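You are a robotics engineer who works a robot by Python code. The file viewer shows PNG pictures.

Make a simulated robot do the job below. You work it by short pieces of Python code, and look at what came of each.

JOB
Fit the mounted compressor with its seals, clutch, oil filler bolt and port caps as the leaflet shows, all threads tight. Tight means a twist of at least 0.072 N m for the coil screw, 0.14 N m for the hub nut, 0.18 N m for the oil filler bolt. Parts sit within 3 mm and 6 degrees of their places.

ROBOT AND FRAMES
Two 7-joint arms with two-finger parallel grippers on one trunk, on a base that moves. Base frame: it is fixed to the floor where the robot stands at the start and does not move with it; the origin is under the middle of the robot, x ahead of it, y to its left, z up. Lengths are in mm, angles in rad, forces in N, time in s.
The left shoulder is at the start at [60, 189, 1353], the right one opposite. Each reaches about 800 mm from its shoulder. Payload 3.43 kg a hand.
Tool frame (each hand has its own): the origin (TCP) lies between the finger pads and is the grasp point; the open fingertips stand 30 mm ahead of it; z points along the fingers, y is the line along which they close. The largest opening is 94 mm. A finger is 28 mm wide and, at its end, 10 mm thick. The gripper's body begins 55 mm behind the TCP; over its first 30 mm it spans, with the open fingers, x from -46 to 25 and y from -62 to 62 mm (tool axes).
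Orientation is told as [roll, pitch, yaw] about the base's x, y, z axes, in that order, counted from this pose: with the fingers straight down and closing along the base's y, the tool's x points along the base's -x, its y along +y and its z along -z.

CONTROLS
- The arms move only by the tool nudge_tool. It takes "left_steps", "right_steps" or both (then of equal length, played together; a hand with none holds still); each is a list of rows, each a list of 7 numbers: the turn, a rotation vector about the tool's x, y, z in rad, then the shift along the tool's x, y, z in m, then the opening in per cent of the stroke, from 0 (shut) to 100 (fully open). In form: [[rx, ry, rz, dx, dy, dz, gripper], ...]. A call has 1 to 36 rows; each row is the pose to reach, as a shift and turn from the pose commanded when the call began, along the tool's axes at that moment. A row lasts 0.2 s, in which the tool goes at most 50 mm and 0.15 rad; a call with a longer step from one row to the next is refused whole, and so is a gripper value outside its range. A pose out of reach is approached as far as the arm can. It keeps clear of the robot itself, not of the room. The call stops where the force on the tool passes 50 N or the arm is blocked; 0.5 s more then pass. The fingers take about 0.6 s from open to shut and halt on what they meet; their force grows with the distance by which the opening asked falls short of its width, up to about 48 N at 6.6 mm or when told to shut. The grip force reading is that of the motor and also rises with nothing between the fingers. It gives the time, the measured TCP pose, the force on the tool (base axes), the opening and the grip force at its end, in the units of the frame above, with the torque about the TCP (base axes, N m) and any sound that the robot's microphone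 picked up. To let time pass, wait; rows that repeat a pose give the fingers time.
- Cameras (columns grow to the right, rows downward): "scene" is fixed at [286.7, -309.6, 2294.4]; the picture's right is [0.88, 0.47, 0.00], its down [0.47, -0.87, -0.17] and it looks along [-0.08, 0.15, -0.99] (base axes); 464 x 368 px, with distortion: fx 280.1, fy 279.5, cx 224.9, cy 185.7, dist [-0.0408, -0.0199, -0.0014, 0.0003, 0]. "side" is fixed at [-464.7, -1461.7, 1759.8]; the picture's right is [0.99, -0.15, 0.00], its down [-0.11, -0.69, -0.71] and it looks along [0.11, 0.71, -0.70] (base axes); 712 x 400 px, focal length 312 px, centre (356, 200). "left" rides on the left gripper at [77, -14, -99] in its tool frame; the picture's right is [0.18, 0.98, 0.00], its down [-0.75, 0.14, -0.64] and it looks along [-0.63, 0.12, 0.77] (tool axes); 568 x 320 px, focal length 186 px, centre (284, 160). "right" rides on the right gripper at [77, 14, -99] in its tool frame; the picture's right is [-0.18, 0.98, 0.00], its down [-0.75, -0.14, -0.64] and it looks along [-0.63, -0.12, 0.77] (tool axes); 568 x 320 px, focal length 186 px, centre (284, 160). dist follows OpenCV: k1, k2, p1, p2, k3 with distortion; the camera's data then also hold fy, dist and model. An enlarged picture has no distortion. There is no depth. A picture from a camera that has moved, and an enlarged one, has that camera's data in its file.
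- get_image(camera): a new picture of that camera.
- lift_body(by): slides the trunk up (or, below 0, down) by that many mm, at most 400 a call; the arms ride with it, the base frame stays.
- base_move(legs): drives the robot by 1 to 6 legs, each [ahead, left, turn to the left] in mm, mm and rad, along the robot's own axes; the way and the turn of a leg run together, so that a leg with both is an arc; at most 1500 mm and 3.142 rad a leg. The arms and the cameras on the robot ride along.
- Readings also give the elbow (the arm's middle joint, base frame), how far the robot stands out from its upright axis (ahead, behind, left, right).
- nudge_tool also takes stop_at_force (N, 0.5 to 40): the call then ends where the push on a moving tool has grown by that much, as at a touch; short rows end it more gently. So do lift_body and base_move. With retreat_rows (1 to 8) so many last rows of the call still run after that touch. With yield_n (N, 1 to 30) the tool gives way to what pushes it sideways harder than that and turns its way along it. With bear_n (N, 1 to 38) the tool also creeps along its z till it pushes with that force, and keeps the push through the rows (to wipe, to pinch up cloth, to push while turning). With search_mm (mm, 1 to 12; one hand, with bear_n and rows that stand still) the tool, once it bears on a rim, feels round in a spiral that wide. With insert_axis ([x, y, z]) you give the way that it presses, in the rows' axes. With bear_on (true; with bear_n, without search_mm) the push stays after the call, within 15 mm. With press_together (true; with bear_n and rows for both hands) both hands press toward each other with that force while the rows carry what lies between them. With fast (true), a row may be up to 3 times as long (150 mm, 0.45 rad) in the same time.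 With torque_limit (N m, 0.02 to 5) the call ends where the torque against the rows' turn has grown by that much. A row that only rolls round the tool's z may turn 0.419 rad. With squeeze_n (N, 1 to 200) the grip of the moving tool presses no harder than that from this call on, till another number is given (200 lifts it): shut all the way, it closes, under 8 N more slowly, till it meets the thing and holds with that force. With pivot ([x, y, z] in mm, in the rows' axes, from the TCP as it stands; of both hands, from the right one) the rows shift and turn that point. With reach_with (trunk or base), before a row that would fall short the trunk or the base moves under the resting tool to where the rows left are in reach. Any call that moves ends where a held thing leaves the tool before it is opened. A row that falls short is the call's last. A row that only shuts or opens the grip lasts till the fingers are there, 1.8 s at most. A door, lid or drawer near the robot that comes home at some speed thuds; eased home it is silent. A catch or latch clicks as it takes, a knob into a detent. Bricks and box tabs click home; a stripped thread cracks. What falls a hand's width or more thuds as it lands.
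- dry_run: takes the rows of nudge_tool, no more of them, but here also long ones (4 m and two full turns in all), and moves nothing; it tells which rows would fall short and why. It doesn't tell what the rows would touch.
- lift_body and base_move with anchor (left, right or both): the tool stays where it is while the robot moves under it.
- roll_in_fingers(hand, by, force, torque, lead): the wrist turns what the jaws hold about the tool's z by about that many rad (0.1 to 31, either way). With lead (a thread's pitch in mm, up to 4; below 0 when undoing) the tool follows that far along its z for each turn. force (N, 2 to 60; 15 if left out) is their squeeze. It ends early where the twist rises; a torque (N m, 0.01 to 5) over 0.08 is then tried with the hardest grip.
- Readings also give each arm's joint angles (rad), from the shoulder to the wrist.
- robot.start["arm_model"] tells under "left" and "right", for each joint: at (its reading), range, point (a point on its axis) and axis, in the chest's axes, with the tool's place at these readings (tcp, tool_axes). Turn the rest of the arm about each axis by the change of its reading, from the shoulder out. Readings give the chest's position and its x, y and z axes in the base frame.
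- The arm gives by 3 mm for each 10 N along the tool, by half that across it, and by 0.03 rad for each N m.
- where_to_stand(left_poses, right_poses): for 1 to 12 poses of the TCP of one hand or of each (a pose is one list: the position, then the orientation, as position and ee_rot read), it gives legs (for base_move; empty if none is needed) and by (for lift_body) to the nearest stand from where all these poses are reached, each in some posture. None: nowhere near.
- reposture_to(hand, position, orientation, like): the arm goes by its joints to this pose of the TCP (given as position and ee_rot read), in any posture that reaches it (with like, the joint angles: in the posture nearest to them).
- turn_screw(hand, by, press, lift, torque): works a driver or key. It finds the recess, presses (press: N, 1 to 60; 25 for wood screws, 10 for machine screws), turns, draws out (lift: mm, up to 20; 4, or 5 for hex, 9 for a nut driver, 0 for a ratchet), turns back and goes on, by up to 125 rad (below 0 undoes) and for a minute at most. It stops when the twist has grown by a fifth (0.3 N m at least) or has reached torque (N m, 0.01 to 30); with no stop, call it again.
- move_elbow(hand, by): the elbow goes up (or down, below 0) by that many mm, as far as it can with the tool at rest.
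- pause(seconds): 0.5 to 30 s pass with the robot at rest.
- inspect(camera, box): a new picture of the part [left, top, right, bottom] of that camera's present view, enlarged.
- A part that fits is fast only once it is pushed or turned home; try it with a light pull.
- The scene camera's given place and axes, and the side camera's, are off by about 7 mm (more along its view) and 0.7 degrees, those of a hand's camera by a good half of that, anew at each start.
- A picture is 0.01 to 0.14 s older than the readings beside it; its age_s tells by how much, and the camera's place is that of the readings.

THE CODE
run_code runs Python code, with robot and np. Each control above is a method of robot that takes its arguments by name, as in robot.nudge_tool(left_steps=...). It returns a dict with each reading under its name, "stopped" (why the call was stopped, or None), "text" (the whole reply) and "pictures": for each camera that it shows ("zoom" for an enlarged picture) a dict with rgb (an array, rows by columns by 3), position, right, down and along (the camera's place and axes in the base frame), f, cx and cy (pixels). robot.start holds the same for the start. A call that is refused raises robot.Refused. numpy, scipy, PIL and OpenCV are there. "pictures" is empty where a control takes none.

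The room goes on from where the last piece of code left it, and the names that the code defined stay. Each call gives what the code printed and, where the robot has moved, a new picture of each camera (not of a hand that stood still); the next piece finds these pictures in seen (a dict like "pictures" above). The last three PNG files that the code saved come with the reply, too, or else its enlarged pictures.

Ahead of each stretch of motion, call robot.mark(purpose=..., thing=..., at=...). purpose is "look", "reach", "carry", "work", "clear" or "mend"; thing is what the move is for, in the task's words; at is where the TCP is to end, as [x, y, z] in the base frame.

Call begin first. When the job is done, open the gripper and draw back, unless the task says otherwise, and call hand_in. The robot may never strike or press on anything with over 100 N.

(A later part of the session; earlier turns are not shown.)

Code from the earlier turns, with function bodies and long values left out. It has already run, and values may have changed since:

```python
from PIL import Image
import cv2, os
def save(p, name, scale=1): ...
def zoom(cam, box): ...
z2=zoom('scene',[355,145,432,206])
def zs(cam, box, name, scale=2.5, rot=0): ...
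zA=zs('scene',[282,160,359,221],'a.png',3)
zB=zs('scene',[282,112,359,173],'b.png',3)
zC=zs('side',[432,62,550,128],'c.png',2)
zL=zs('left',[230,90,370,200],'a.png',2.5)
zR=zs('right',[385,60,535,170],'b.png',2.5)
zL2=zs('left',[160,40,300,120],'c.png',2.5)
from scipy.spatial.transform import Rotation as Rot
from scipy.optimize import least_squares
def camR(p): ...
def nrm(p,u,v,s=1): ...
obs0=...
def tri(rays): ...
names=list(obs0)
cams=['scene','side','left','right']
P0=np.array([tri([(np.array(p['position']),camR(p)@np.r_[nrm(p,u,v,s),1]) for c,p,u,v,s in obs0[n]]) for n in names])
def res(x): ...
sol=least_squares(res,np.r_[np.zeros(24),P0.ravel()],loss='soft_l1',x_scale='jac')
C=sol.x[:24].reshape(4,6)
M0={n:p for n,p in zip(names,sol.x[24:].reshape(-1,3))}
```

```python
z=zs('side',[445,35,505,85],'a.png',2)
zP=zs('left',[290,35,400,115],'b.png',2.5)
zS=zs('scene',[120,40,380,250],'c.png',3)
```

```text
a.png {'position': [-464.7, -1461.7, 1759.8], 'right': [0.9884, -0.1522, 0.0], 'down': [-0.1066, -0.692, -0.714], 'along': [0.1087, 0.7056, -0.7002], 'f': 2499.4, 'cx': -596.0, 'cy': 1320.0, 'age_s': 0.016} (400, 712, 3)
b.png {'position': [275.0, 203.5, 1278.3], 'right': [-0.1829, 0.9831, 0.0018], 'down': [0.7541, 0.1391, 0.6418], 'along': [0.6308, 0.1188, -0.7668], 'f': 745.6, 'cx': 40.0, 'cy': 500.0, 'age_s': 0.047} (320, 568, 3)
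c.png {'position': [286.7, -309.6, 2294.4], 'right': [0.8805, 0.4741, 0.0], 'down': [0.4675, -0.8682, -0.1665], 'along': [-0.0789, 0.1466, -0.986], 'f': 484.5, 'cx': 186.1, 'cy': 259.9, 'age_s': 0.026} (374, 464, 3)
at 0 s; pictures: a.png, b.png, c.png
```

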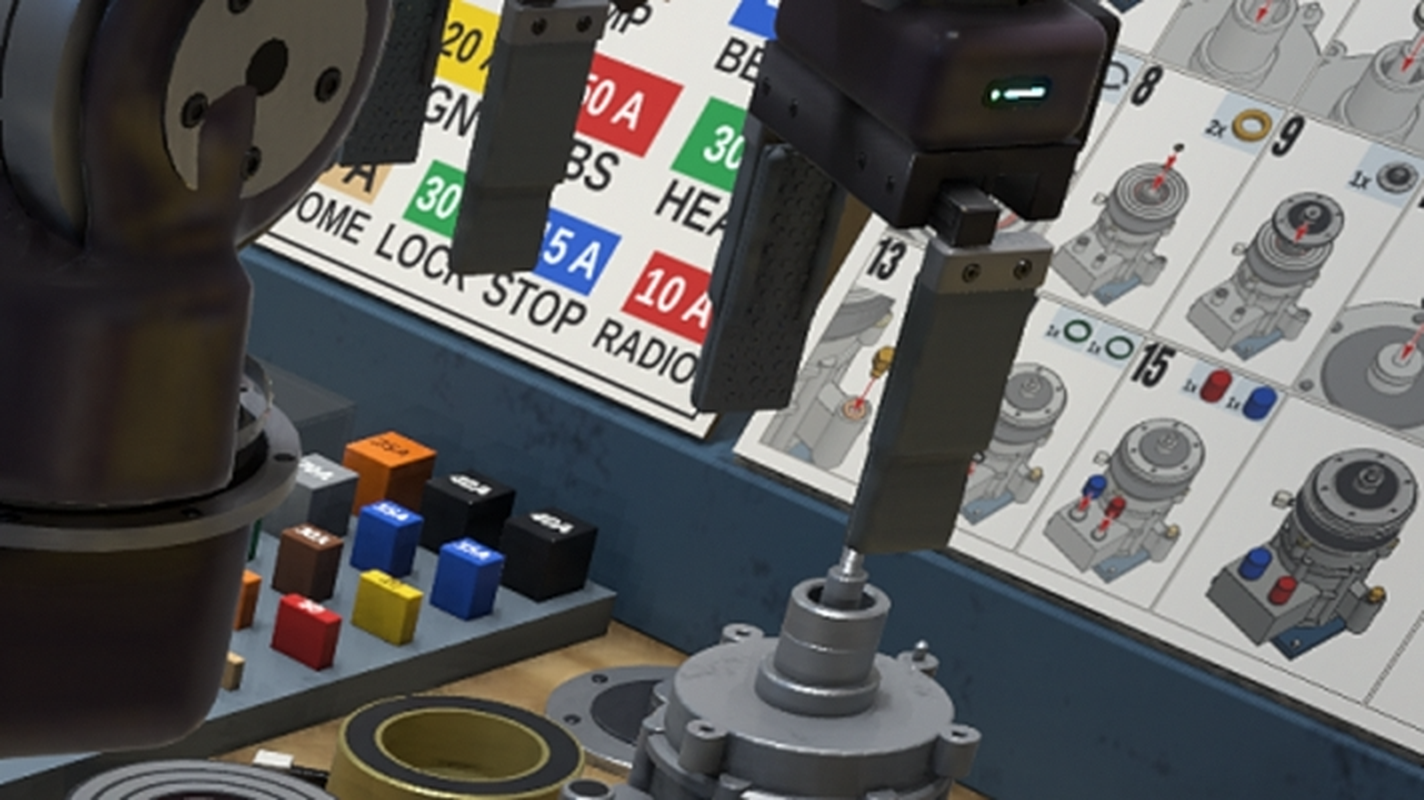

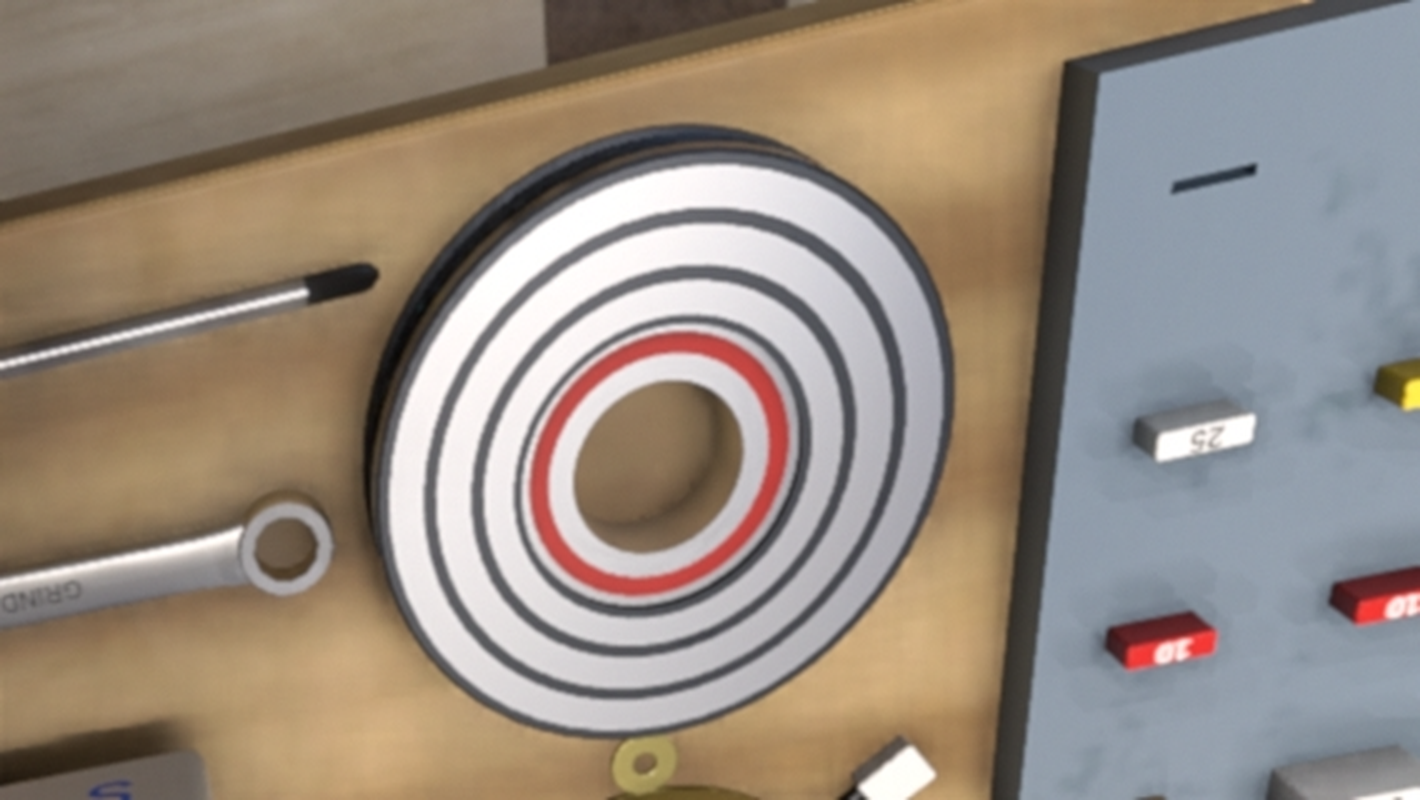

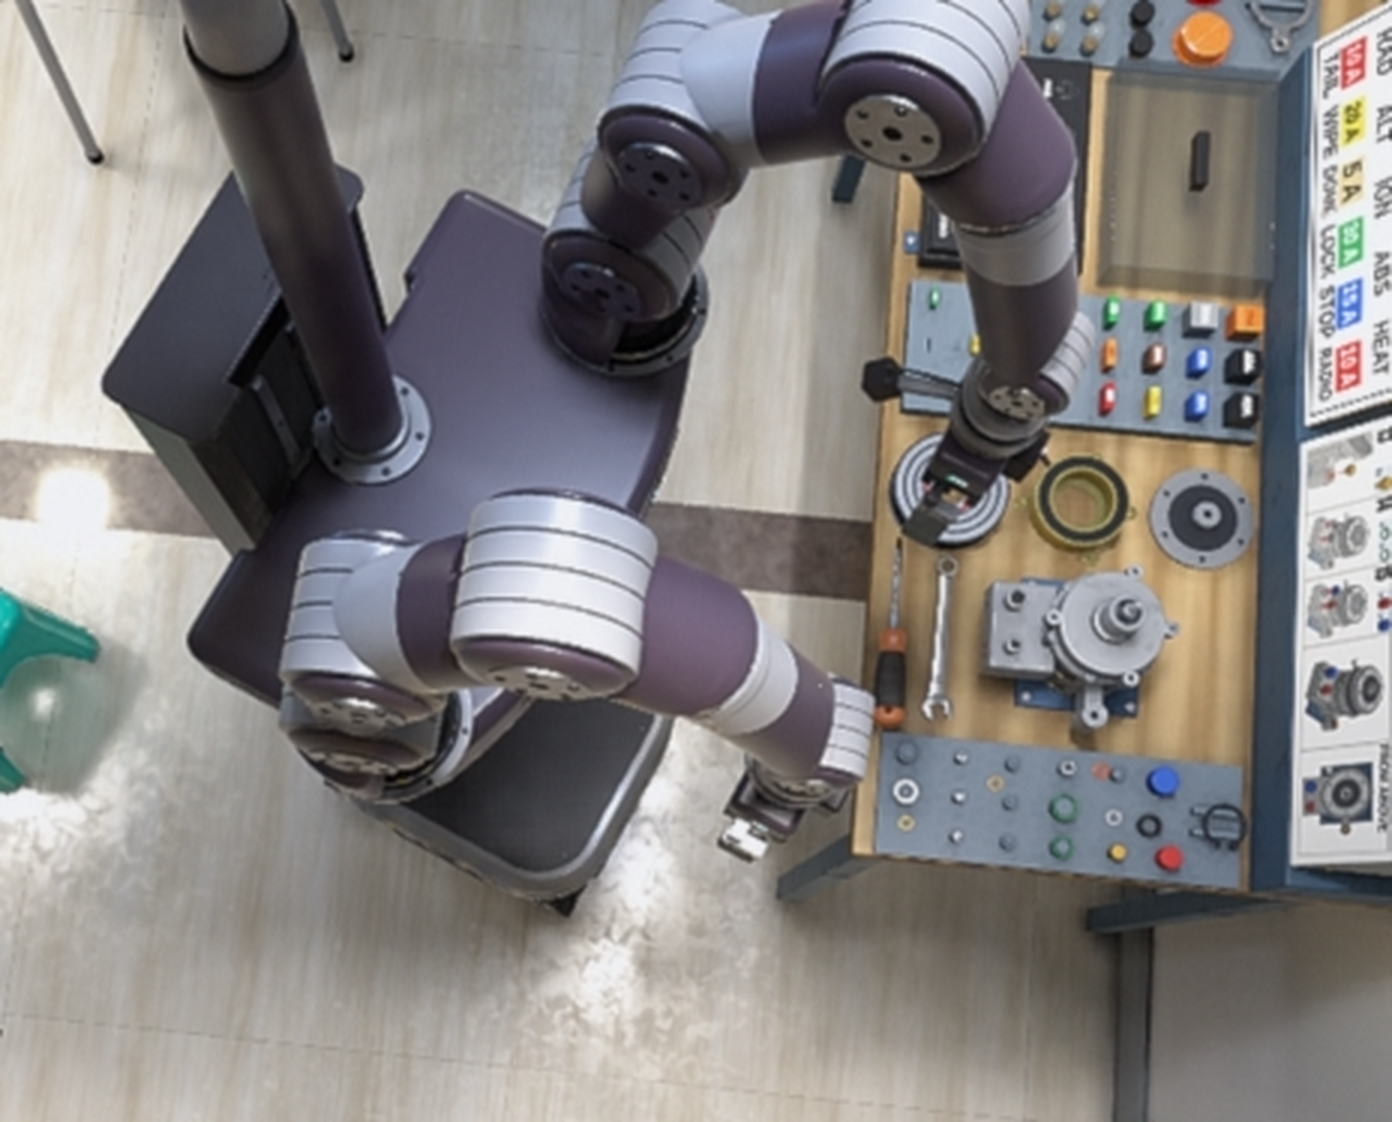

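```python
zP2=zs('right',[455,0,568,70],'a.png',2.5)
z=zs('side',[485,22,570,85],'b.png',2.5)
z=zs('side',[340,150,470,260],'c.png',2)
```

```text
a.png {'position': [260.8, -75.3, 1310.3], 'right': [0.1841, 0.9829, -0.0013], 'down': [0.7534, -0.1403, 0.6424], 'along': [0.6313, -0.1193, -0.7663], 'f': 852.1, 'cx': -730.3, 'cy': 731.4, 'age_s': 0.027} (320, 568, 3)
b.png {'position': [-464.7, -1461.7, 1759.8], 'right': [0.9884, -0.1522, 0.0], 'down': [-0.1066, -0.692, -0.714], 'along': [0.1087, 0.7056, -0.7002], 'f': 1983.6, 'cx': -732.9, 'cy': 1130.2, 'age_s': 0.016} (400, 712, 3)
c.png {'position': [-464.7, -1461.7, 1759.8], 'right': [0.9884, -0.1522, 0.0], 'down': [-0.1066, -0.692, -0.714], 'along': [0.1087, 0.7056, -0.7002], 'f': 1136.1, 'cx': 177.8, 'cy': 181.8, 'age_s': 0.016} (400, 712, 3)
at 0 s; pictures: a.png, b.png, c.png
```

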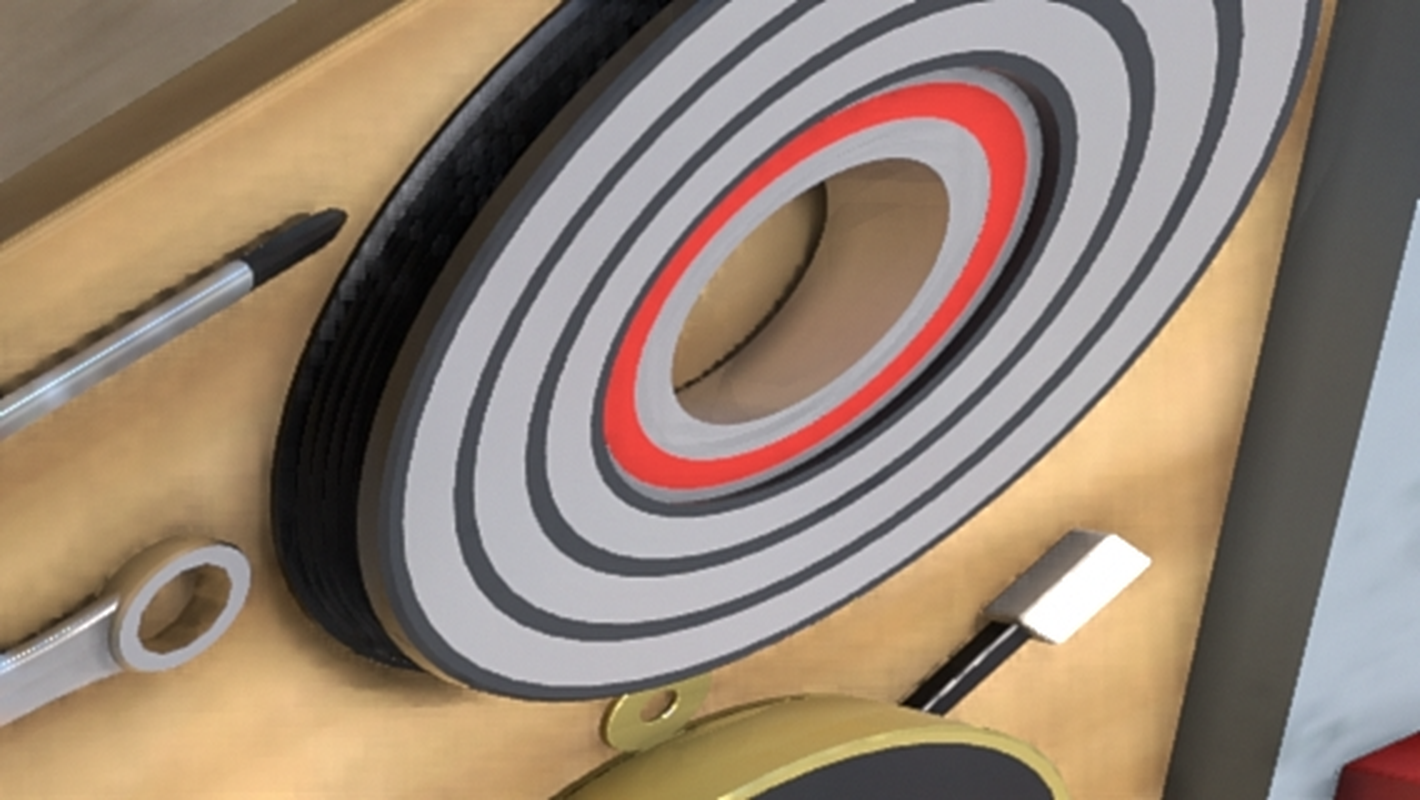

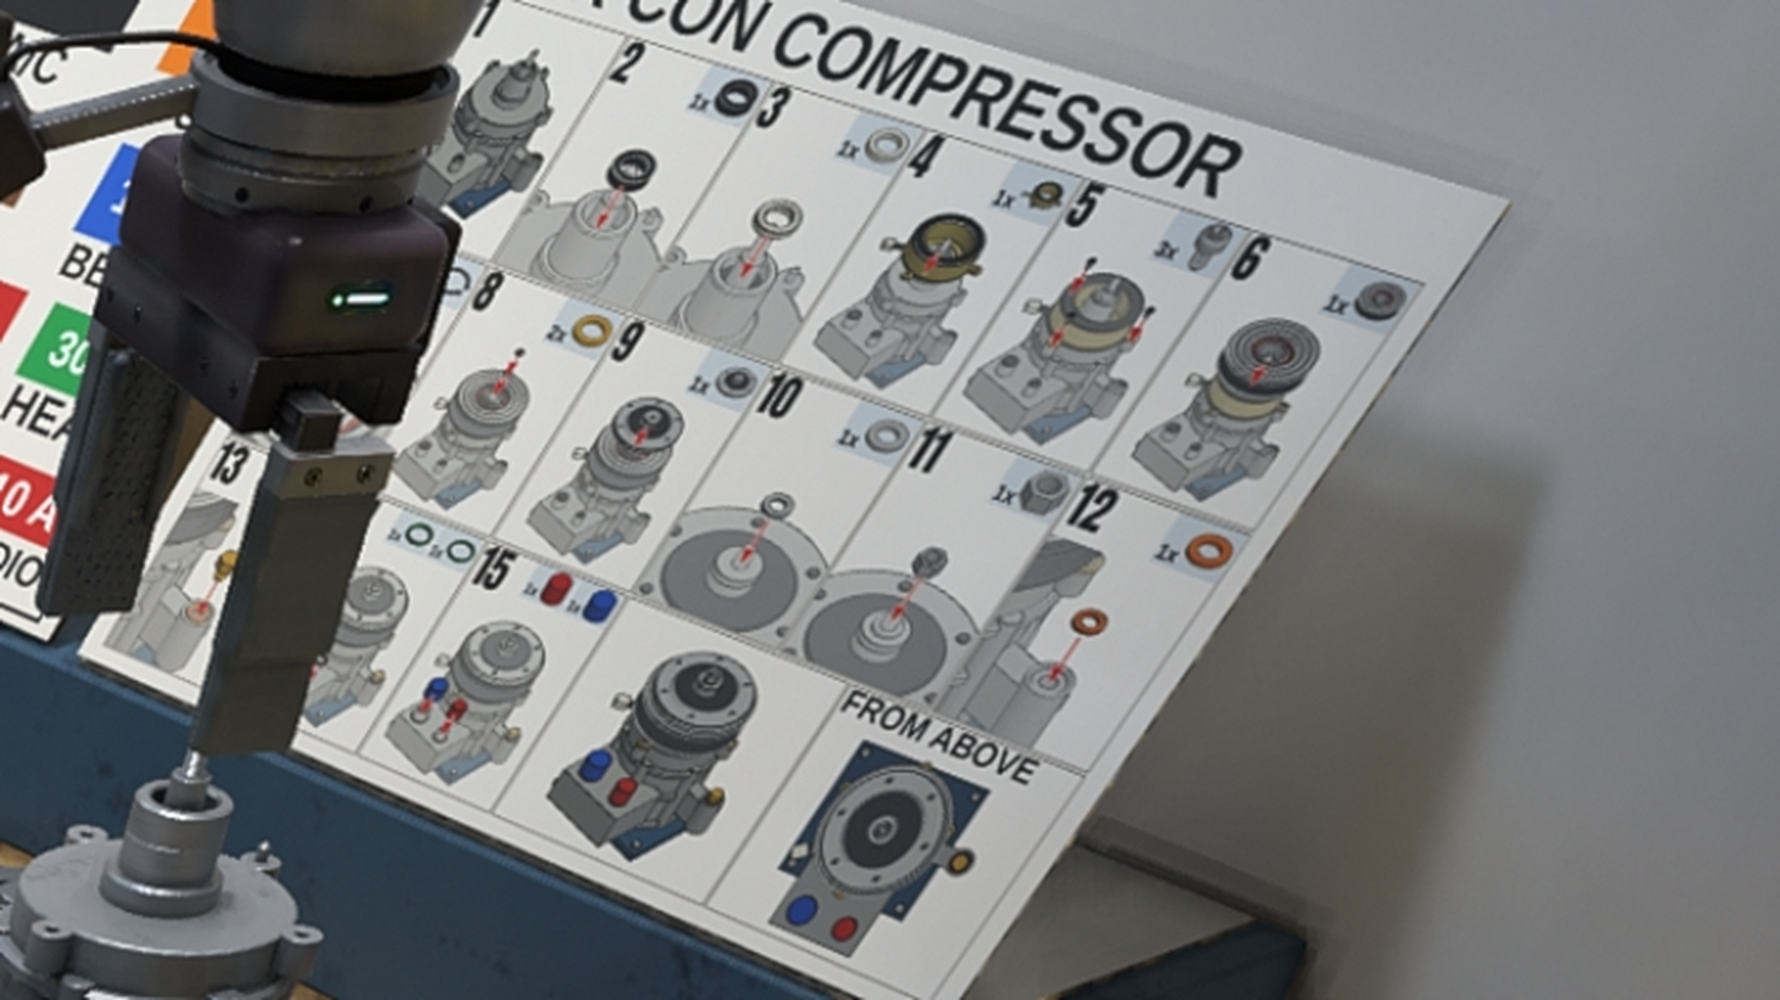

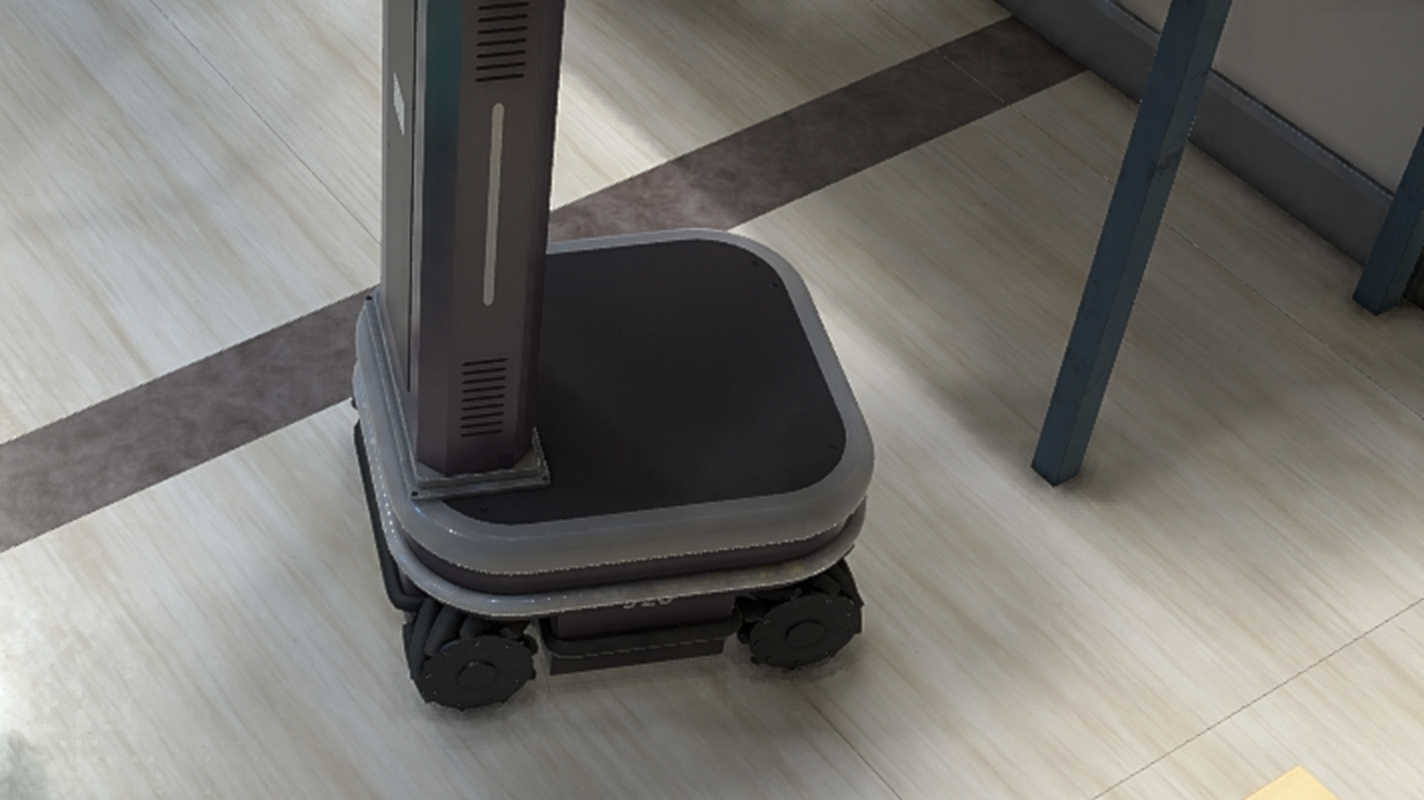

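```python
C0={c:C[i].copy() for i,c in enumerate(cams)}
def camfix(c,p,CC=None):
    CC=CC or C0
    R0=camR(p); return np.array(p['position'])+R0@CC[c][:3], R0@Rot.from_rotvec(CC[c][3:]).as_matrix()
def ray0(c,p,u,v,s):
    o,R=camfix(c,p); return o,R@np.r_[nrm(p,u,v,s),1]
def onz(r,z):
    o,d=r; return o+d*(z-o[2])/d[2]
TH=np.radians(23.0); O=np.array([568.7,261.1,0]); RT=Rot.from_rotvec([0,0,TH]).as_matrix()
def T(p): return RT.T@(np.asarray(p,float)-O)
def B(q): return RT@np.asarray(q,float)+O
for n in names: print(n,T(M0[n]))
def circ(P):
    P=np.array(P)[:,:2];A=np.c_[2*P,np.ones(len(P))];x=np.linalg.lstsq(A,(P**2).sum(1),rcond=None)[0];return x[:2],2*np.sqrt(x[2]+x[0]**2+x[1]**2)
for z in (876,880,884):
  print(z,'pulley top L',circ([T(onz(ray0('left',zP,u,v,2.5),z)) for u,v in [(953,380),(720,149),(379,500),(620,738),(520,232),(830,625)]]),
   'R',circ([T(onz(ray0('right',zP2,u,v,2.5),z)) for u,v in [(383,530),(560,700),(900,587),(1200,330),(500,190),(1310,40)]]))
for z in (872,876,880):
  print(z,'bore L',circ([T(onz(ray0('left',zP,u,v,2.5),z)) for u,v in [(575,475),(745,450),(672,380),(645,552)]]),
   'R',circ([T(onz(ray0('right',zP2,u,v,2.5),z)) for u,v in [(672,365),(730,424),(950,215),(893,157),(765,222),(860,362)]]))
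print('coil out',circ([T(onz(ray0('scene',zB,u,v,3),877)) for u,v in [(615,370),(936,385),(775,224),(780,531)]]))
print('coil in',circ([T(onz(ray0('scene',zB,u,v,3),877)) for u,v in [(671,375),(881,380),(775,276),(778,480)]]))
print('coil hole',circ([T(onz(ray0('scene',zB,u,v,3),852)) for u,v in [(820,405),(748,337),(685,375),(790,463)]]))
print('hub',circ([T(onz(ray0('scene',zB,u,v,3),857)) for u,v in [(1008,440),(1358,440),(1185,274),(1185,607)]]))
print('hub boss',circ([T(onz(ray0('scene',zB,u,v,3),867)) for u,v in [(1155,428),(1243,428),(1198,386),(1198,471)]]))
for z in (982,986,990):
  print(z,'nose',circ([T(onz(ray0('right',zR,u,v,2.5),z)) for u,v in [(691,672),(833,622),(795,598),(730,697)]]), circ([T(onz(ray0('right',zR,u,v,2.5),z)) for u,v in [(712,666),(812,628),(785,612),(740,682)]]))
print('table edge',[T(onz(ray0('scene',zS,u,v,3),850)) for u,v in [(855,855),(897,200),(1248,890),(1263,450)]])
print('legs',[T(onz(ray0('scene',zS,u,v,3),0)) for u,v in [(779,895),(835,200)]])
print('leg side',T(onz(ray0('side',z,0,0,2),0)) if False else '')
zside=zoom('side',[340,150,470,260])
print('leg side',T(onz(ray0('side',zside,1056,487,2),0)))
print('wheel',onz(ray0('side',zside,805,668,2),0),onz(ray0('side',zside,472,710,2),0), 'front',onz(ray0('side',zside,872,455,2),230))
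print('sd',[T(onz(ray0('left',zL2,u,v,2.5),865)) for u,v in [(578,440),(1056,345),(780,316),(805,478),(1000,278),(1020,415)]])
print('sd tip',T(tri([ray0('left',zP,378,273,2.5),ray0('right',zP2,346,213,2.5),ray0('scene',zB,151,507,3)])))
print('wall top', T(tri([ray0('scene',zS,1285,893,3),ray0('side',zC,1216,330,2)])))
```

```text
oil [ -1.2  -83.21 910.01]
shaft [  -0.01   -0.   1010.4 ]
b1 [-57.09   0.26 948.88]
b2 [ 18.55  53.02 949.72]
b3 [ 18.35 -53.56 949.11]
pin [ 55.83  -0.33 955.26]
pS [-86.73  23.21 924.67]
pD [-86.65 -23.79 924.42]
bolt1 [-54.11 -59.04 861.08]
nut [ -11.92 -129.45  871.22]
cu [  26.98 -127.08  857.22]
wash [  40.87 -173.32  856.83]
seal [  75.46 -178.53  862.34]
obolt [  40.38 -209.64  874.06]
blue [  84.78 -133.05  870.86]
red [  93.19 -209.89  871.29]
oS [ -11.51 -169.44  866.73]
oD [ -12.2  -209.76  867.23]
felt [-170.77 -169.1   869.  ]
shim1 [-165.7  -198.78  856.51]
shim2 [ -78.74 -150.02  856.24]
peg0 [-170.98 -129.35  866.67]
s1 [-117.85 -129.04  870.92]
s2 [-117.9  -169.28  871.43]
s3 [-117.91 -209.29  871.11]
matc [-195.03 -231.74  853.22]
hub [120.03 149.45 867.3 ]
ear1 [-65.22 150.32 850.06]
ear3 [  8.53  96.58 851.74]
coil [-10.82 150.51 876.97]
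ring [-140.6    71.3   859.12]
sdhole [-195.42  -90.8   880.5 ]
sdtip [-190.2    98.19  854.24]
pulley [-145.88  148.75  875.98]
clip [ 148.33 -172.56  864.87]
peg1 [ -65.31 -129.27  866.5 ]
peg4 [  40.75 -129.75  866.44]
876 pulley top L (array([-145.28,  149.86]), np.float64(116.35532252097128)) R (array([-145.06,  150.83]), np.float64(123.33786403340092))
880 pulley top L (array([-146.76,  148.98]), np.float64(115.20324269963788)) R (array([-147.55,  147.62]), np.float64(122.18041717147496))
884 pulley top L (array([-148.24,  148.09]), np.float64(114.05116287830407)) R (array([-150.03,  144.41]), np.float64(121.02297030954877))
872 bore L (array([-144.08,  151.06]), np.float64(35.30709757378172)) R (array([-143.6 ,  151.33]), np.float64(35.74843491460106))
876 bore L (array([-145.55,  150.17]), np.float64(34.96093559714164)) R (array([-146.07,  148.15]), np.float64(35.416077707621504))
880 bore L (array([-147.02,  149.29]), np.float64(34.614773620502724)) R (array([-148.55,  144.97]), np.float64(35.08372050064543))
coil out (array([-10.8 , 149.42]), np.float64(96.44499613350591))
coil in (array([-10.62, 149.13]), np.float64(63.604858923840254))
coil hole (array([ -9.96, 149.56]), np.float64(43.20219782395708))
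hub (array([119.85, 149.27]), np.float64(106.0761690352765))
hub boss (array([120.42, 149.28]), np.float64(26.706909444427062))
982 nose (array([4.58, 1.92]), np.float64(35.78291785286112)) (array([4.13, 2.07]), np.float64(25.248883797751613))
986 nose (array([-0.6 , -0.49]), np.float64(35.33596816758977)) (array([-1.04, -0.34]), np.float64(24.93351039211548))
990 nose (array([-5.78, -2.9 ]), np.float64(34.88901848231859)) (array([-6.21, -2.75]), np.float64(24.618136986479303))
table edge [array([-213.9 , -235.57,  850.  ]), array([-216.54,  479.46,  850.  ]), array([ 179.04, -232.2 ,  850.  ]), array([182.97, 232.49, 850.  ])]
legs [array([-171.91, -204.62,    0.  ]), array([-166.17,  992.69,    0.  ])]
leg side 
leg side [-170.23 -211.48   -0.  ]
wheel [ 167.64 -186.63    0.  ] [-160.29 -184.91    0.  ] front [ 217.5  -126.21  230.  ]
sd [array([-194.48, -107.87,  865.  ]), array([-190.83,   -1.58,  865.  ]), array([-208.66,  -55.93,  865.  ]), array([-176.25,  -62.96,  865.  ]), array([-205.79,   -9.17,  865.  ]), array([-178.86,  -13.09,  865.  ])]
sd tip [-190.55   98.69  855.4 ]
wall top [ 174.91 -239.99  932.16]
at 0 s; pictures: 019_zoom.png
```

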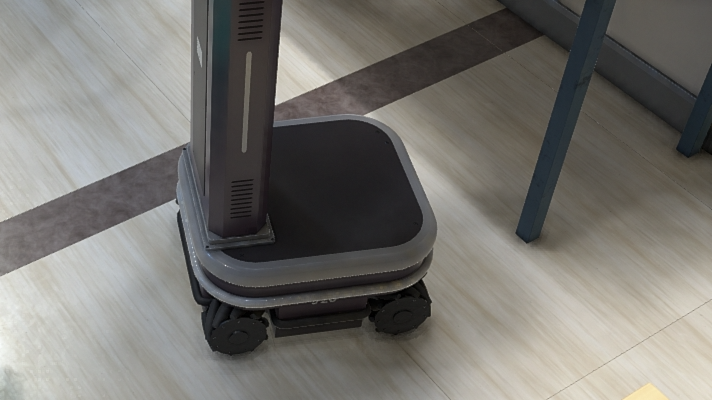

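```python
import pickle
R00=np.diag([-1.,1,-1])
def rpy2R(e): return Rot.from_euler('xyz',e).as_matrix()@R00
def R2rpy(R): return Rot.from_matrix(R@R00).as_euler('xyz')
def Rt(yaw=0,roll=0,pitch=0):   # tool orientation in bench frame, degrees
    return Rot.from_euler('xyz',[roll,pitch,yaw],degrees=True).as_matrix()@R00
AM=robot.start['arm_model']
def fk(h,q,full=False):
    m=AM[h];R=np.eye(3);t=np.zeros(3);pts=[]
    for i in range(7):
        pts.append(R@np.array(m['point'][i])+t)
        Ri=Rot.from_rotvec(np.array(m['axis'][i])*(q[i]-m['at'][i])).as_matrix();p=np.array(m['point'][i])
        t=t+R@(p-Ri@p);R=R@Ri
    out=(R@np.array(m['tcp'])+t, R@np.array(m['tool_axes']).T)
    return out+(pts,) if full else out
def ik(h,p,R,chest,q0=None):
    m=AM[h];lo,hi=np.array(m['range']).T;q0=np.array(m['at'] if q0 is None else q0)
    def f(q):
        a,b=fk(h,q);return np.r_[a-(np.array(p)-chest),200*Rot.from_matrix(b@R.T).as_rotvec(),0.05*(q-q0)]
    s=least_squares(f,np.clip(q0,lo+.03,hi-.03),bounds=(lo+.02,hi-.02));return s.x,np.linalg.norm(s.fun[:6])
ch=np.array([-425,-20,1352.])
for h,p,R in [('right',[148,-172,892],Rt()),('right',[75,-178,886],Rt(-70)),('right',[-171,-169,895],Rt()),('right',[0,0,1070],Rt()),('right',[18,53,1160],Rt()),('right',[18,53,990],Rt(70)),
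  ('right',[-146,80,885],Rt(90)),('left',[-146,220,885],Rt(-90)),('left',[0,70,1060],Rt(-90)),('right',[0,-70,1060],Rt(90)),('left',[120,150,890],Rt()),('left',[-192,-25,885],Rt(90)),
  ('left',[-130,-25,1080],Rt(0,-90)@np.eye(3)),('right',[-130,-25,1140],Rt(0))]:
    q,e=ik(h,p,R,ch);print(h,p,q,round(e,2))
r=robot.get_image(camera='left');print(r['text']);print({k:v for k,v in r['pictures']['left'].items() if k!='rgb'}, r.keys())
for h in ('left','right'):
    p=robot.start['pictures'][h];R=rpy2R(robot.start[h+'_ee_rot']);print(R.T@(p['position']-np.array(robot.start[h+'_position'])));print(np.round(R.T@camR(p),4).tolist())
```

```text
right [148, -172, 892] [-0.07  1.72 -0.03  0.73 -0.    0.72  0.07] 0.0
right [75, -178, 886] [-0.07  1.43  0.2   1.15 -0.    0.37  1.29] 0.0
right [-171, -169, 895] [-0.2   1.01  0.83  1.72  0.   -0.42  0.2 ] 0.0
right [0, 0, 1070] [-0.52  0.81  0.29  1.59  0.    0.45  0.52] 0.0
right [18, 53, 1160] [-0.6   0.75  0.16  1.48  0.    0.75  0.6 ] 0.0
right [18, 53, 990] [-0.6   1.15  0.21  1.29  0.    0.49 -0.62] 0.0
right [-146, 80, 885] [-0.92  1.24  0.41  1.41  0.01  0.09 -0.66] 0.0
left [-146, 220, 885] [ 0.23  1.05  0.79  1.64 -0.   -0.33 -1.8 ] 0.0
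left [0, 70, 1060] [-0.26  0.7   0.43  1.69  0.    0.32 -1.31] 0.0
right [0, -70, 1060] [-0.36  0.76  0.35  1.68  0.    0.35 -1.21] 0.0
left [120, 150, 890] [-0.04  1.56  0.11  0.92  0.    0.56  0.04] 0.0
left [-192, -25, 885] [-0.84  1.08  0.69  1.6  -0.   -0.23  2.41] 0.0
left [-130, -25, 1080] [-0.17  0.01  1.64  1.33  1.7   0.94 -1.4 ] 122.34
right [-130, -25, 1140] [-0.66  0.34  0.43  2.08  0.    0.3   0.66] 0.0
taken
{'position': array([ 275. ,  203.5, 1278.3]), 'right': array([-0.18,  0.98,  0.  ]), 'down': array([0.75, 0.14, 0.64]), 'along': array([ 0.63,  0.12, -0.77]), 'f': 186.4, 'cx': 284.0, 'cy': 160.0, 'age_s': 0.047} dict_keys(['stopped', 'text', 'taken', 'pictures'])
[ 77.51 -14.52 -99.73]
[[0.1819, -0.753, -0.6324], [0.9833, 0.1377, 0.1189], [-0.0024, -0.6435, 0.7654]]
[ 78.7   14.4  -98.56]
[[-0.1841, -0.7521, -0.6328], [0.9829, -0.1409, -0.1185], [-0.0, -0.6438, 0.7652]]
at 0 s; pictures: none, as the robot has not moved
```

```python
def unrot(u,v,z): # coordinates in the 3x, 90-degree-rotated picture back to the zoom picture
    x=(u+.5)/3-.5;y=(v+.5)/3-.5; return z['rgb'].shape[1]-1-y, x
lf_br=T(tri([ray0('scene',z2,*unrot(1010,1226,z2),1),ray0('side',zC,1190,303,2)]))
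zl=zoom('side',[485,22,570,85])
lf_tr=T(tri([ray0('scene',z2,*unrot(965,40,z2),1),ray0('side',zl,1510,202,2.5)]))
print('leaflet',lf_br,lf_tr)
Image.fromarray(zl['rgb']).resize((71,40)).save('a.png')
robot.mark(purpose='reach',thing='shaft seal (drive up to the bench)',at=[530,128,1211])
r=robot.base_move(legs=[[197,38,0.401]])
print(r['text'])
for h in ('left','right'):
    p=r['pictures'].get(h)
    if p is None: continue
    R=rpy2R(r[h+'_ee_rot']);print(R.T@(p['position']-np.array(r[h+'_position'])));print(np.round(R.T@camR(p),4).tolist())
```

```text
leaflet [ 180.66 -215.83  935.03] [ 331.4  -215.75 1193.82]
time: 2.2
left_position: [427.0, 412.9, 1176.7]
left_ee_rot: [0.0, 0.003, 0.396]
left_ft_force: [0.1, 0.2, 0.0]
left_torque: [-0.02, 0.0, -0.01]
left_grip_width: 94.1
left_grip_force: 0.1
left_joint angles: [0.099, 0.197, 0.422, 2.105, 0.0, 0.419, -0.099]
left_elbow: [302.3, 346.8, 1615.2]
right_position: [533.9, 124.8, 1211.3]
right_ee_rot: [-0.002, 0.003, 0.394]
right_ft_force: [0.3, -0.3, -0.1]
right_torque: [-0.01, 0.0, -0.01]
right_grip_width: 94.1
right_grip_force: 0.0
right_joint angles: [-0.342, 0.164, 0.318, 2.14, 0.0, 0.524, 0.342]
right_elbow: [410.8, 11.1, 1635.0]
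trunk travel left (down, up): [-925.0, 65.0]
robot x, y, heading: [184.0, 76.5, 0.399]
stands out: [400.0, 263.0, 281.0, 272.0]
chest position: [188.0, 79.6, 1352.3]
chest axes: [[0.9231, 0.3845, -0.0027], [-0.3845, 0.9231, -0.0007], [0.0022, 0.0017, 1.0]]
at 2 s; pictures: scene, right, left, side, a.png
```

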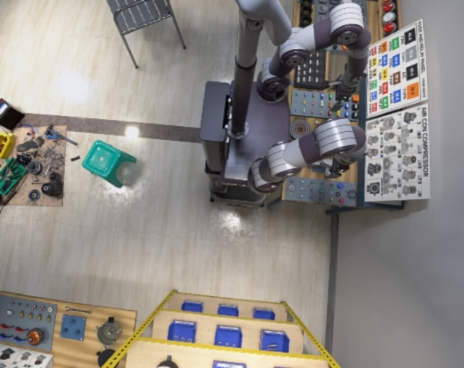

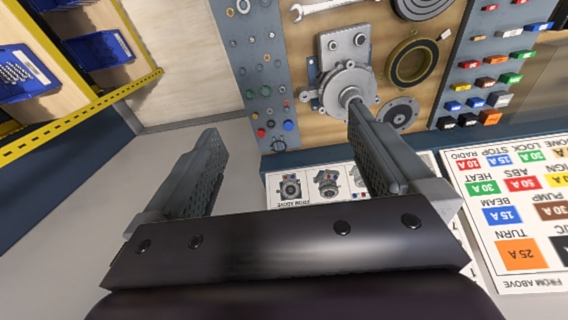

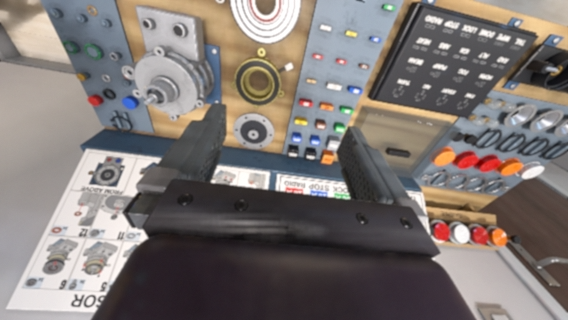

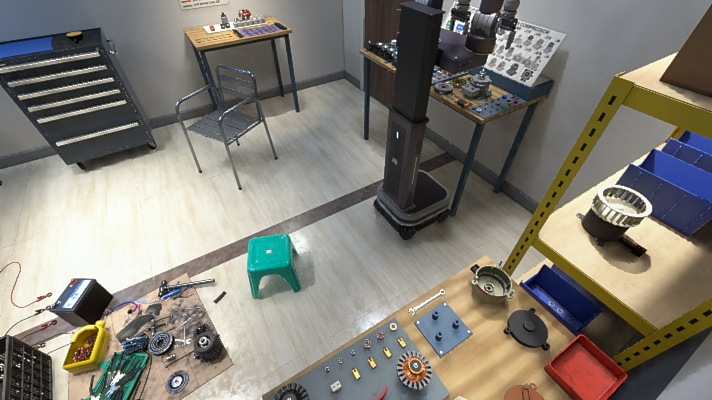

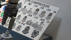

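```python
LAST=r
for h in ('left','right'):
    p=seen[h]
    R=rpy2R(r[h+'_ee_rot']);print(R.T@(p['position']-np.array(r[h+'_position'])));print(np.round(R.T@camR(p),4).tolist())
V={}
def zv(name,cam,box,file=None,scale=2.5):
    z=dict(zoom(cam,box)); z['cam']=cam; V[name]=z
    if file: save(z,file,scale)
    return z
zv('R1a','right',[235,75,330,160],'a.png');zv('R1b','right',[295,25,390,125],'b.png');zv('L1a','left',[115,10,225,125],'c.png')
zv('R1c','right',[215,0,310,80]);zv('L1b','left',[45,20,150,135]);zv('L1c','left',[215,30,310,155]);zv('L1d','left',[215,0,320,55]);zv('R1d','right',[370,20,465,140])
for k in V: print(k,V[k]['f'])
```

```text
[  75.49  -12.36 -101.27]
[[0.1831, -0.7539, -0.6309], [0.9831, 0.1411, 0.1168], [0.0009, -0.6416, 0.767]]
[ 77.42  13.57 -98.  ]
[[-0.1841, -0.7542, -0.6304], [0.9829, -0.1421, -0.117], [-0.0013, -0.6411, 0.7674]]
R1a 701.8
R1b 596.5
L1a 518.7
R1c 745.6
L1b 518.7
L1c 477.2
L1d 1008.4
R1d 497.1
at 2 s; pictures: a.png, b.png, c.png
```

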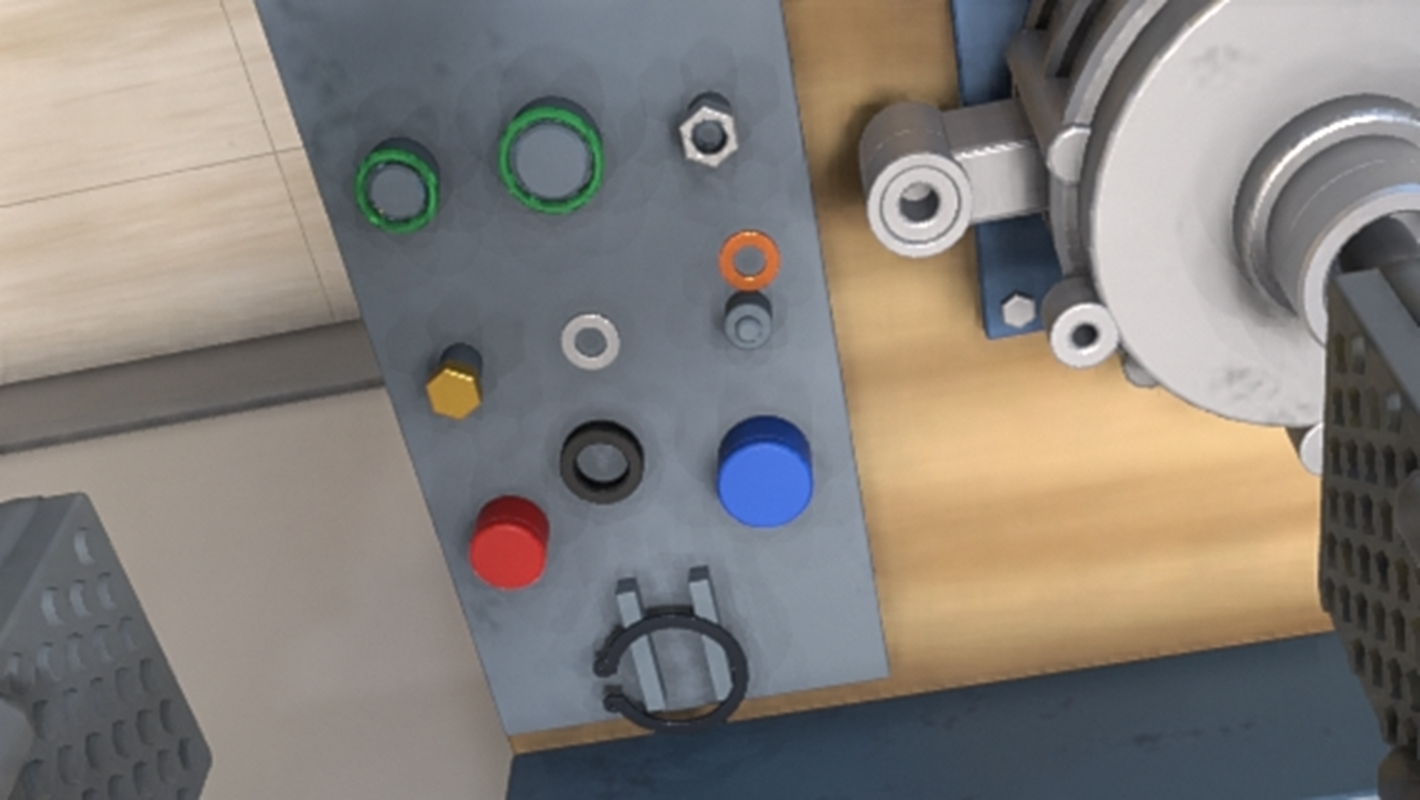

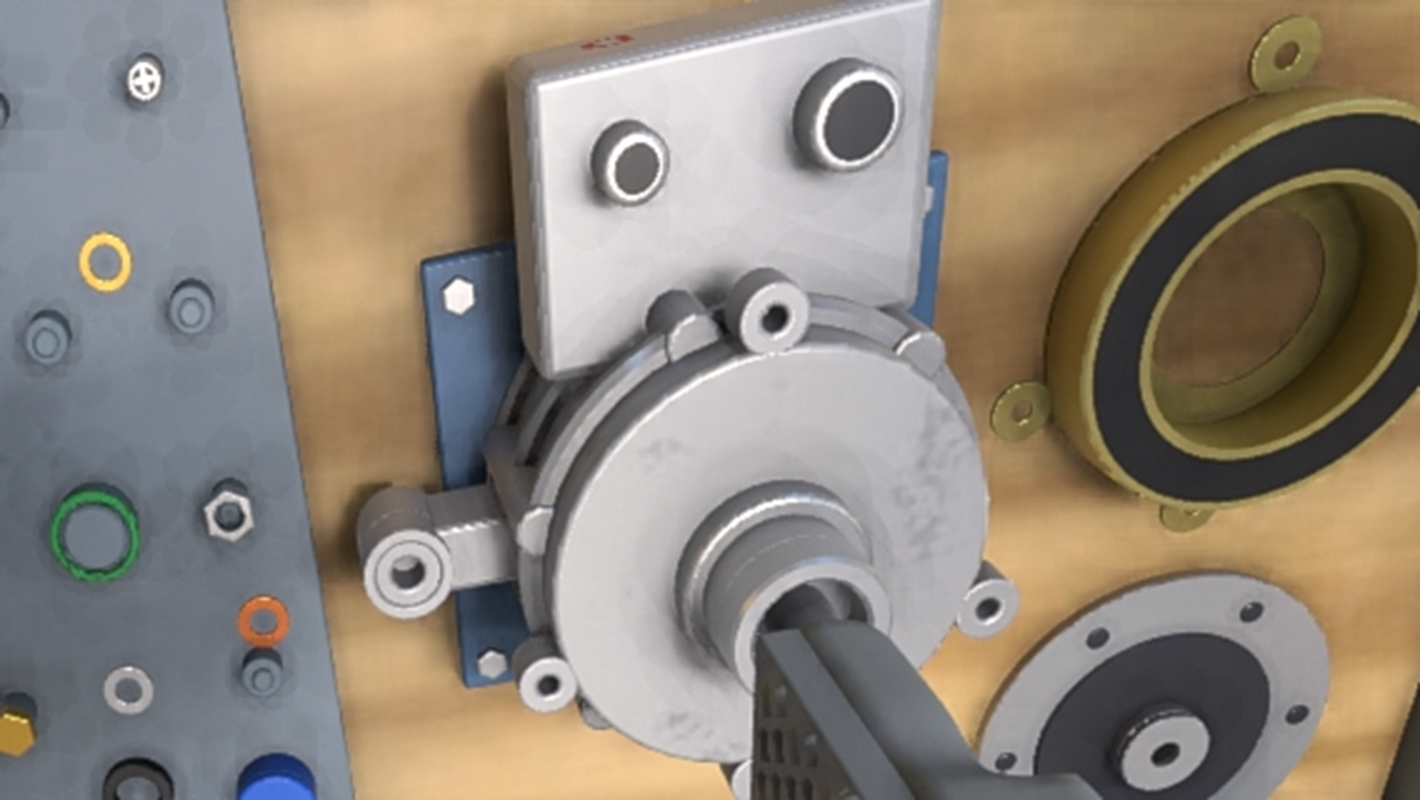

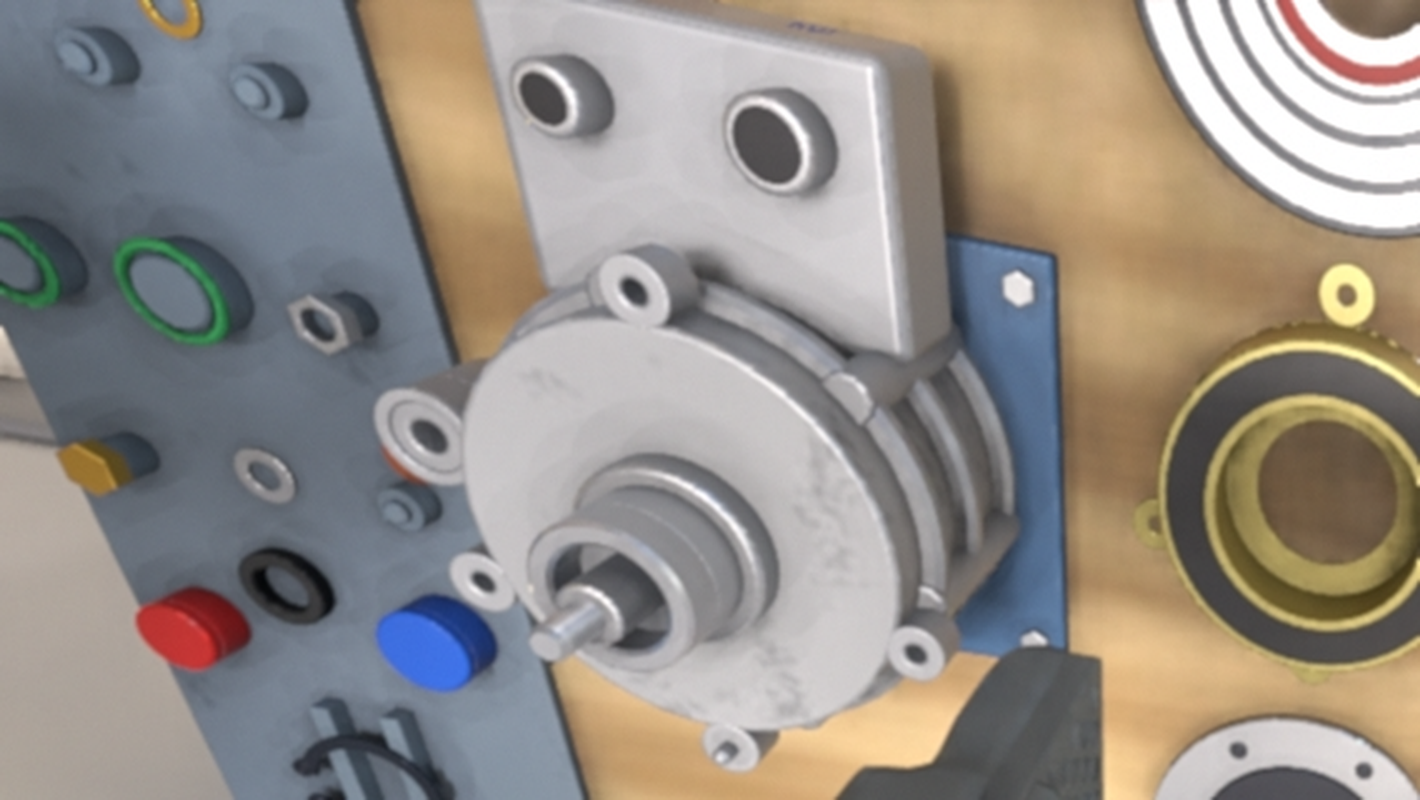

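```python
from scipy import ndimage as ndi
for k,z,c,s in [('S0a',zA,'scene',0),('S0b',zB,'scene',0),('D0',zC,'side',0),('L0a',zL,'left',0),('L0b',zL2,'left',0),('R0a',zR,'right',0),('L0c',zP,'left',0),('R0b',zP2,'right',0)]:
    z=dict(z);z['cam']=c;V[k]=z
CAL={c:C0[c].copy() for c in cams}
def vcam(v):
    v=V[v] if isinstance(v,str) else v
    o,R=camfix(v['cam'],v,CAL); return T(o),RT.T@R
def proj(v,P):
    v=V[v] if isinstance(v,str) else v
    o,R=vcam(v);q=(np.asarray(P,float)-o)@R
    return np.stack([q[...,0]/q[...,2]*v['f']+v['cx'],q[...,1]/q[...,2]*v['f']+v['cy']],-1)
def ray(v,u,w,s=2.5):
    v=V[v] if isinstance(v,str) else v
    o,R=vcam(v);return o,R@np.r_[nrm(v,u,w,s),1]
def samp(v,P):
    v=V[v] if isinstance(v,str) else v
    uv=proj(v,P).astype(np.float32)
    return cv2.remap(v['rgb'].astype(np.float32),uv[...,0],uv[...,1],cv2.INTER_CUBIC,borderMode=cv2.BORDER_REPLICATE),uv
def fitc(v,c,r,rng=3.0,arc=None,fixr=False,pol=0,E=None,band=0.7):
    """circle of radius r near c in the plane spanned by E (default horizontal). returns centre, radius, inlier share, rms, pts"""
    v=V[v] if isinstance(v,str) else v
    E=np.eye(3)[:2] if E is None else np.asarray(E)
    c=np.array(c,float);h=0.1;n=int((r+rng+2)/h);g=np.arange(-n,n+1)*h
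    X,Y=np.meshgrid(g,g);im,uv=samp(v,c+X[...,None]*E[0]+Y[...,None]*E[1])
    H,W=v['rgb'].shape[:2];ok=((uv[...,0]>1)&(uv[...,0]<W-2)&(uv[...,1]>1)&(uv[...,1]<H-2)).astype(np.float32)
    im=cv2.GaussianBlur(im,(0,0),1.2);gx=cv2.Sobel(im,cv2.CV_32F,1,0)/8*ok[...,None];gy=cv2.Sobel(im,cv2.CV_32F,0,1)/8*ok[...,None]
    a=np.radians(np.linspace(0,360,120,endpoint=False) if arc is None else np.concatenate([np.linspace(a0,a1,max(4,int((a1-a0)/3))) for a0,a1 in np.reshape(arc,(-1,2))]))
    ca,sa=np.cos(a),np.sin(a)
    def G(x,y):
        mx=(x/h+n).astype(np.float32);my=(y/h+n).astype(np.float32)
        d=cv2.remap(gx,mx,my,cv2.INTER_LINEAR)*ca[None,:,None]+cv2.remap(gy,mx,my,cv2.INTER_LINEAR)*sa[None,:,None]
        return np.linalg.norm(d,axis=-1) if pol==0 else np.maximum(pol*d.mean(-1),0)
    s=np.arange(-rng,rng+.01,max(0.15,rng/20));ox,oy=[t.ravel() for t in np.meshgrid(s,s)]
    sc=np.sqrt(G(ox[:,None]+r*ca,oy[:,None]+r*sa)).mean(1);k=sc.argmax();x=np.array([ox[k],oy[k],r])
    for it in range(2):
        d=np.arange(-band,band+.01,0.05);rr=x[2]+d[:,None];gg=G(x[0]+rr*ca,x[1]+rr*sa);j=gg.argmax(0);w=gg.max(0)
        good=(j>0)&(j<len(d)-1)&(w>0.2*np.median(w))
        px=x[0]+(x[2]+d[j])*ca;py=x[1]+(x[2]+d[j])*sa
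        if good.sum()<6: return None
        f=lambda t:np.r_[(np.hypot(px-t[0],py-t[1])-t[2])[good],(t[2]-r)*(30 if fixr else 0.05)]
        x=least_squares(f,x,loss='cauchy',f_scale=0.12).x
    e=np.abs(np.hypot(px-x[0],py-x[1])-x[2]);inl=good&(e<0.25)
    vis=np.clip(im,0,255).astype(np.uint8).copy()
    for p,q,i in zip(px,py,inl): cv2.circle(vis,(int(p/h+n+.5),int(q/h+n+.5)),1,(0,255,0) if i else (255,0,0),-1)
    return dict(c=c+x[0]*E[0]+x[1]*E[1],r=x[2],inl=inl.mean(),vis=vis)
def sheet(items,file,size=170,cols=8):
    rows=(len(items)+cols-1)//cols;S=np.zeros((rows*size,min(cols,len(items))*size,3),np.uint8)
    for i,(t,im) in enumerate(items):
        im=cv2.resize(im,(size,size),interpolation=cv2.INTER_AREA if im.shape[0]>size else cv2.INTER_CUBIC);cv2.putText(im,t,(2,12),0,0.42,(255,255,0),1);S[i//cols*size:(i//cols+1)*size,i%cols*size:(i%cols+1)*size]=im
    Image.fromarray(S).save(file)
MAP={n:T(M0[n]) for n in names}
FR={'oil':(3.6,1),'b1':(2.1,1),'b2':(2.1,1),'b3':(2.1,1),'pS':(7.3,1),'pD':(4.6,1),'cu':(7.5,0),'wash':(8,-1),'shim1':(7,0),'shim2':(7,0),'ear1':(7,0),'ear3':(7,0),'hub':(13.3,-1),'felt':(12,-1),'oS':(12.6,0),'oD':(9.9,0)}
OBS={}
def measure(views,feats=None,rng=3.0,file=None,minin=0.6,store=True):
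    items=[]
    for vn in views:
        H,W=V[vn]['rgb'].shape[:2]
        for n in feats or FR:
            u=proj(vn,MAP[n])
            if not(8<u[0]<W-8 and 8<u[1]<H-8): continue
            f=fitc(vn,MAP[n],FR[n][0],rng,pol=FR[n][1])
            if f is None: continue
            if f['inl']>=minin:
                if store: OBS[(vn,n)]=proj(vn,f['c'])
                items.append((f"{vn} {n} {f['r']:.2f}",f['vis']))
    if file: sheet(items,file,size=130,cols=11)
    return items
it=measure(list(V),rng=4,file='a.png');print(len(it))
```

```text
76
at 2 s; pictures: a.png
```

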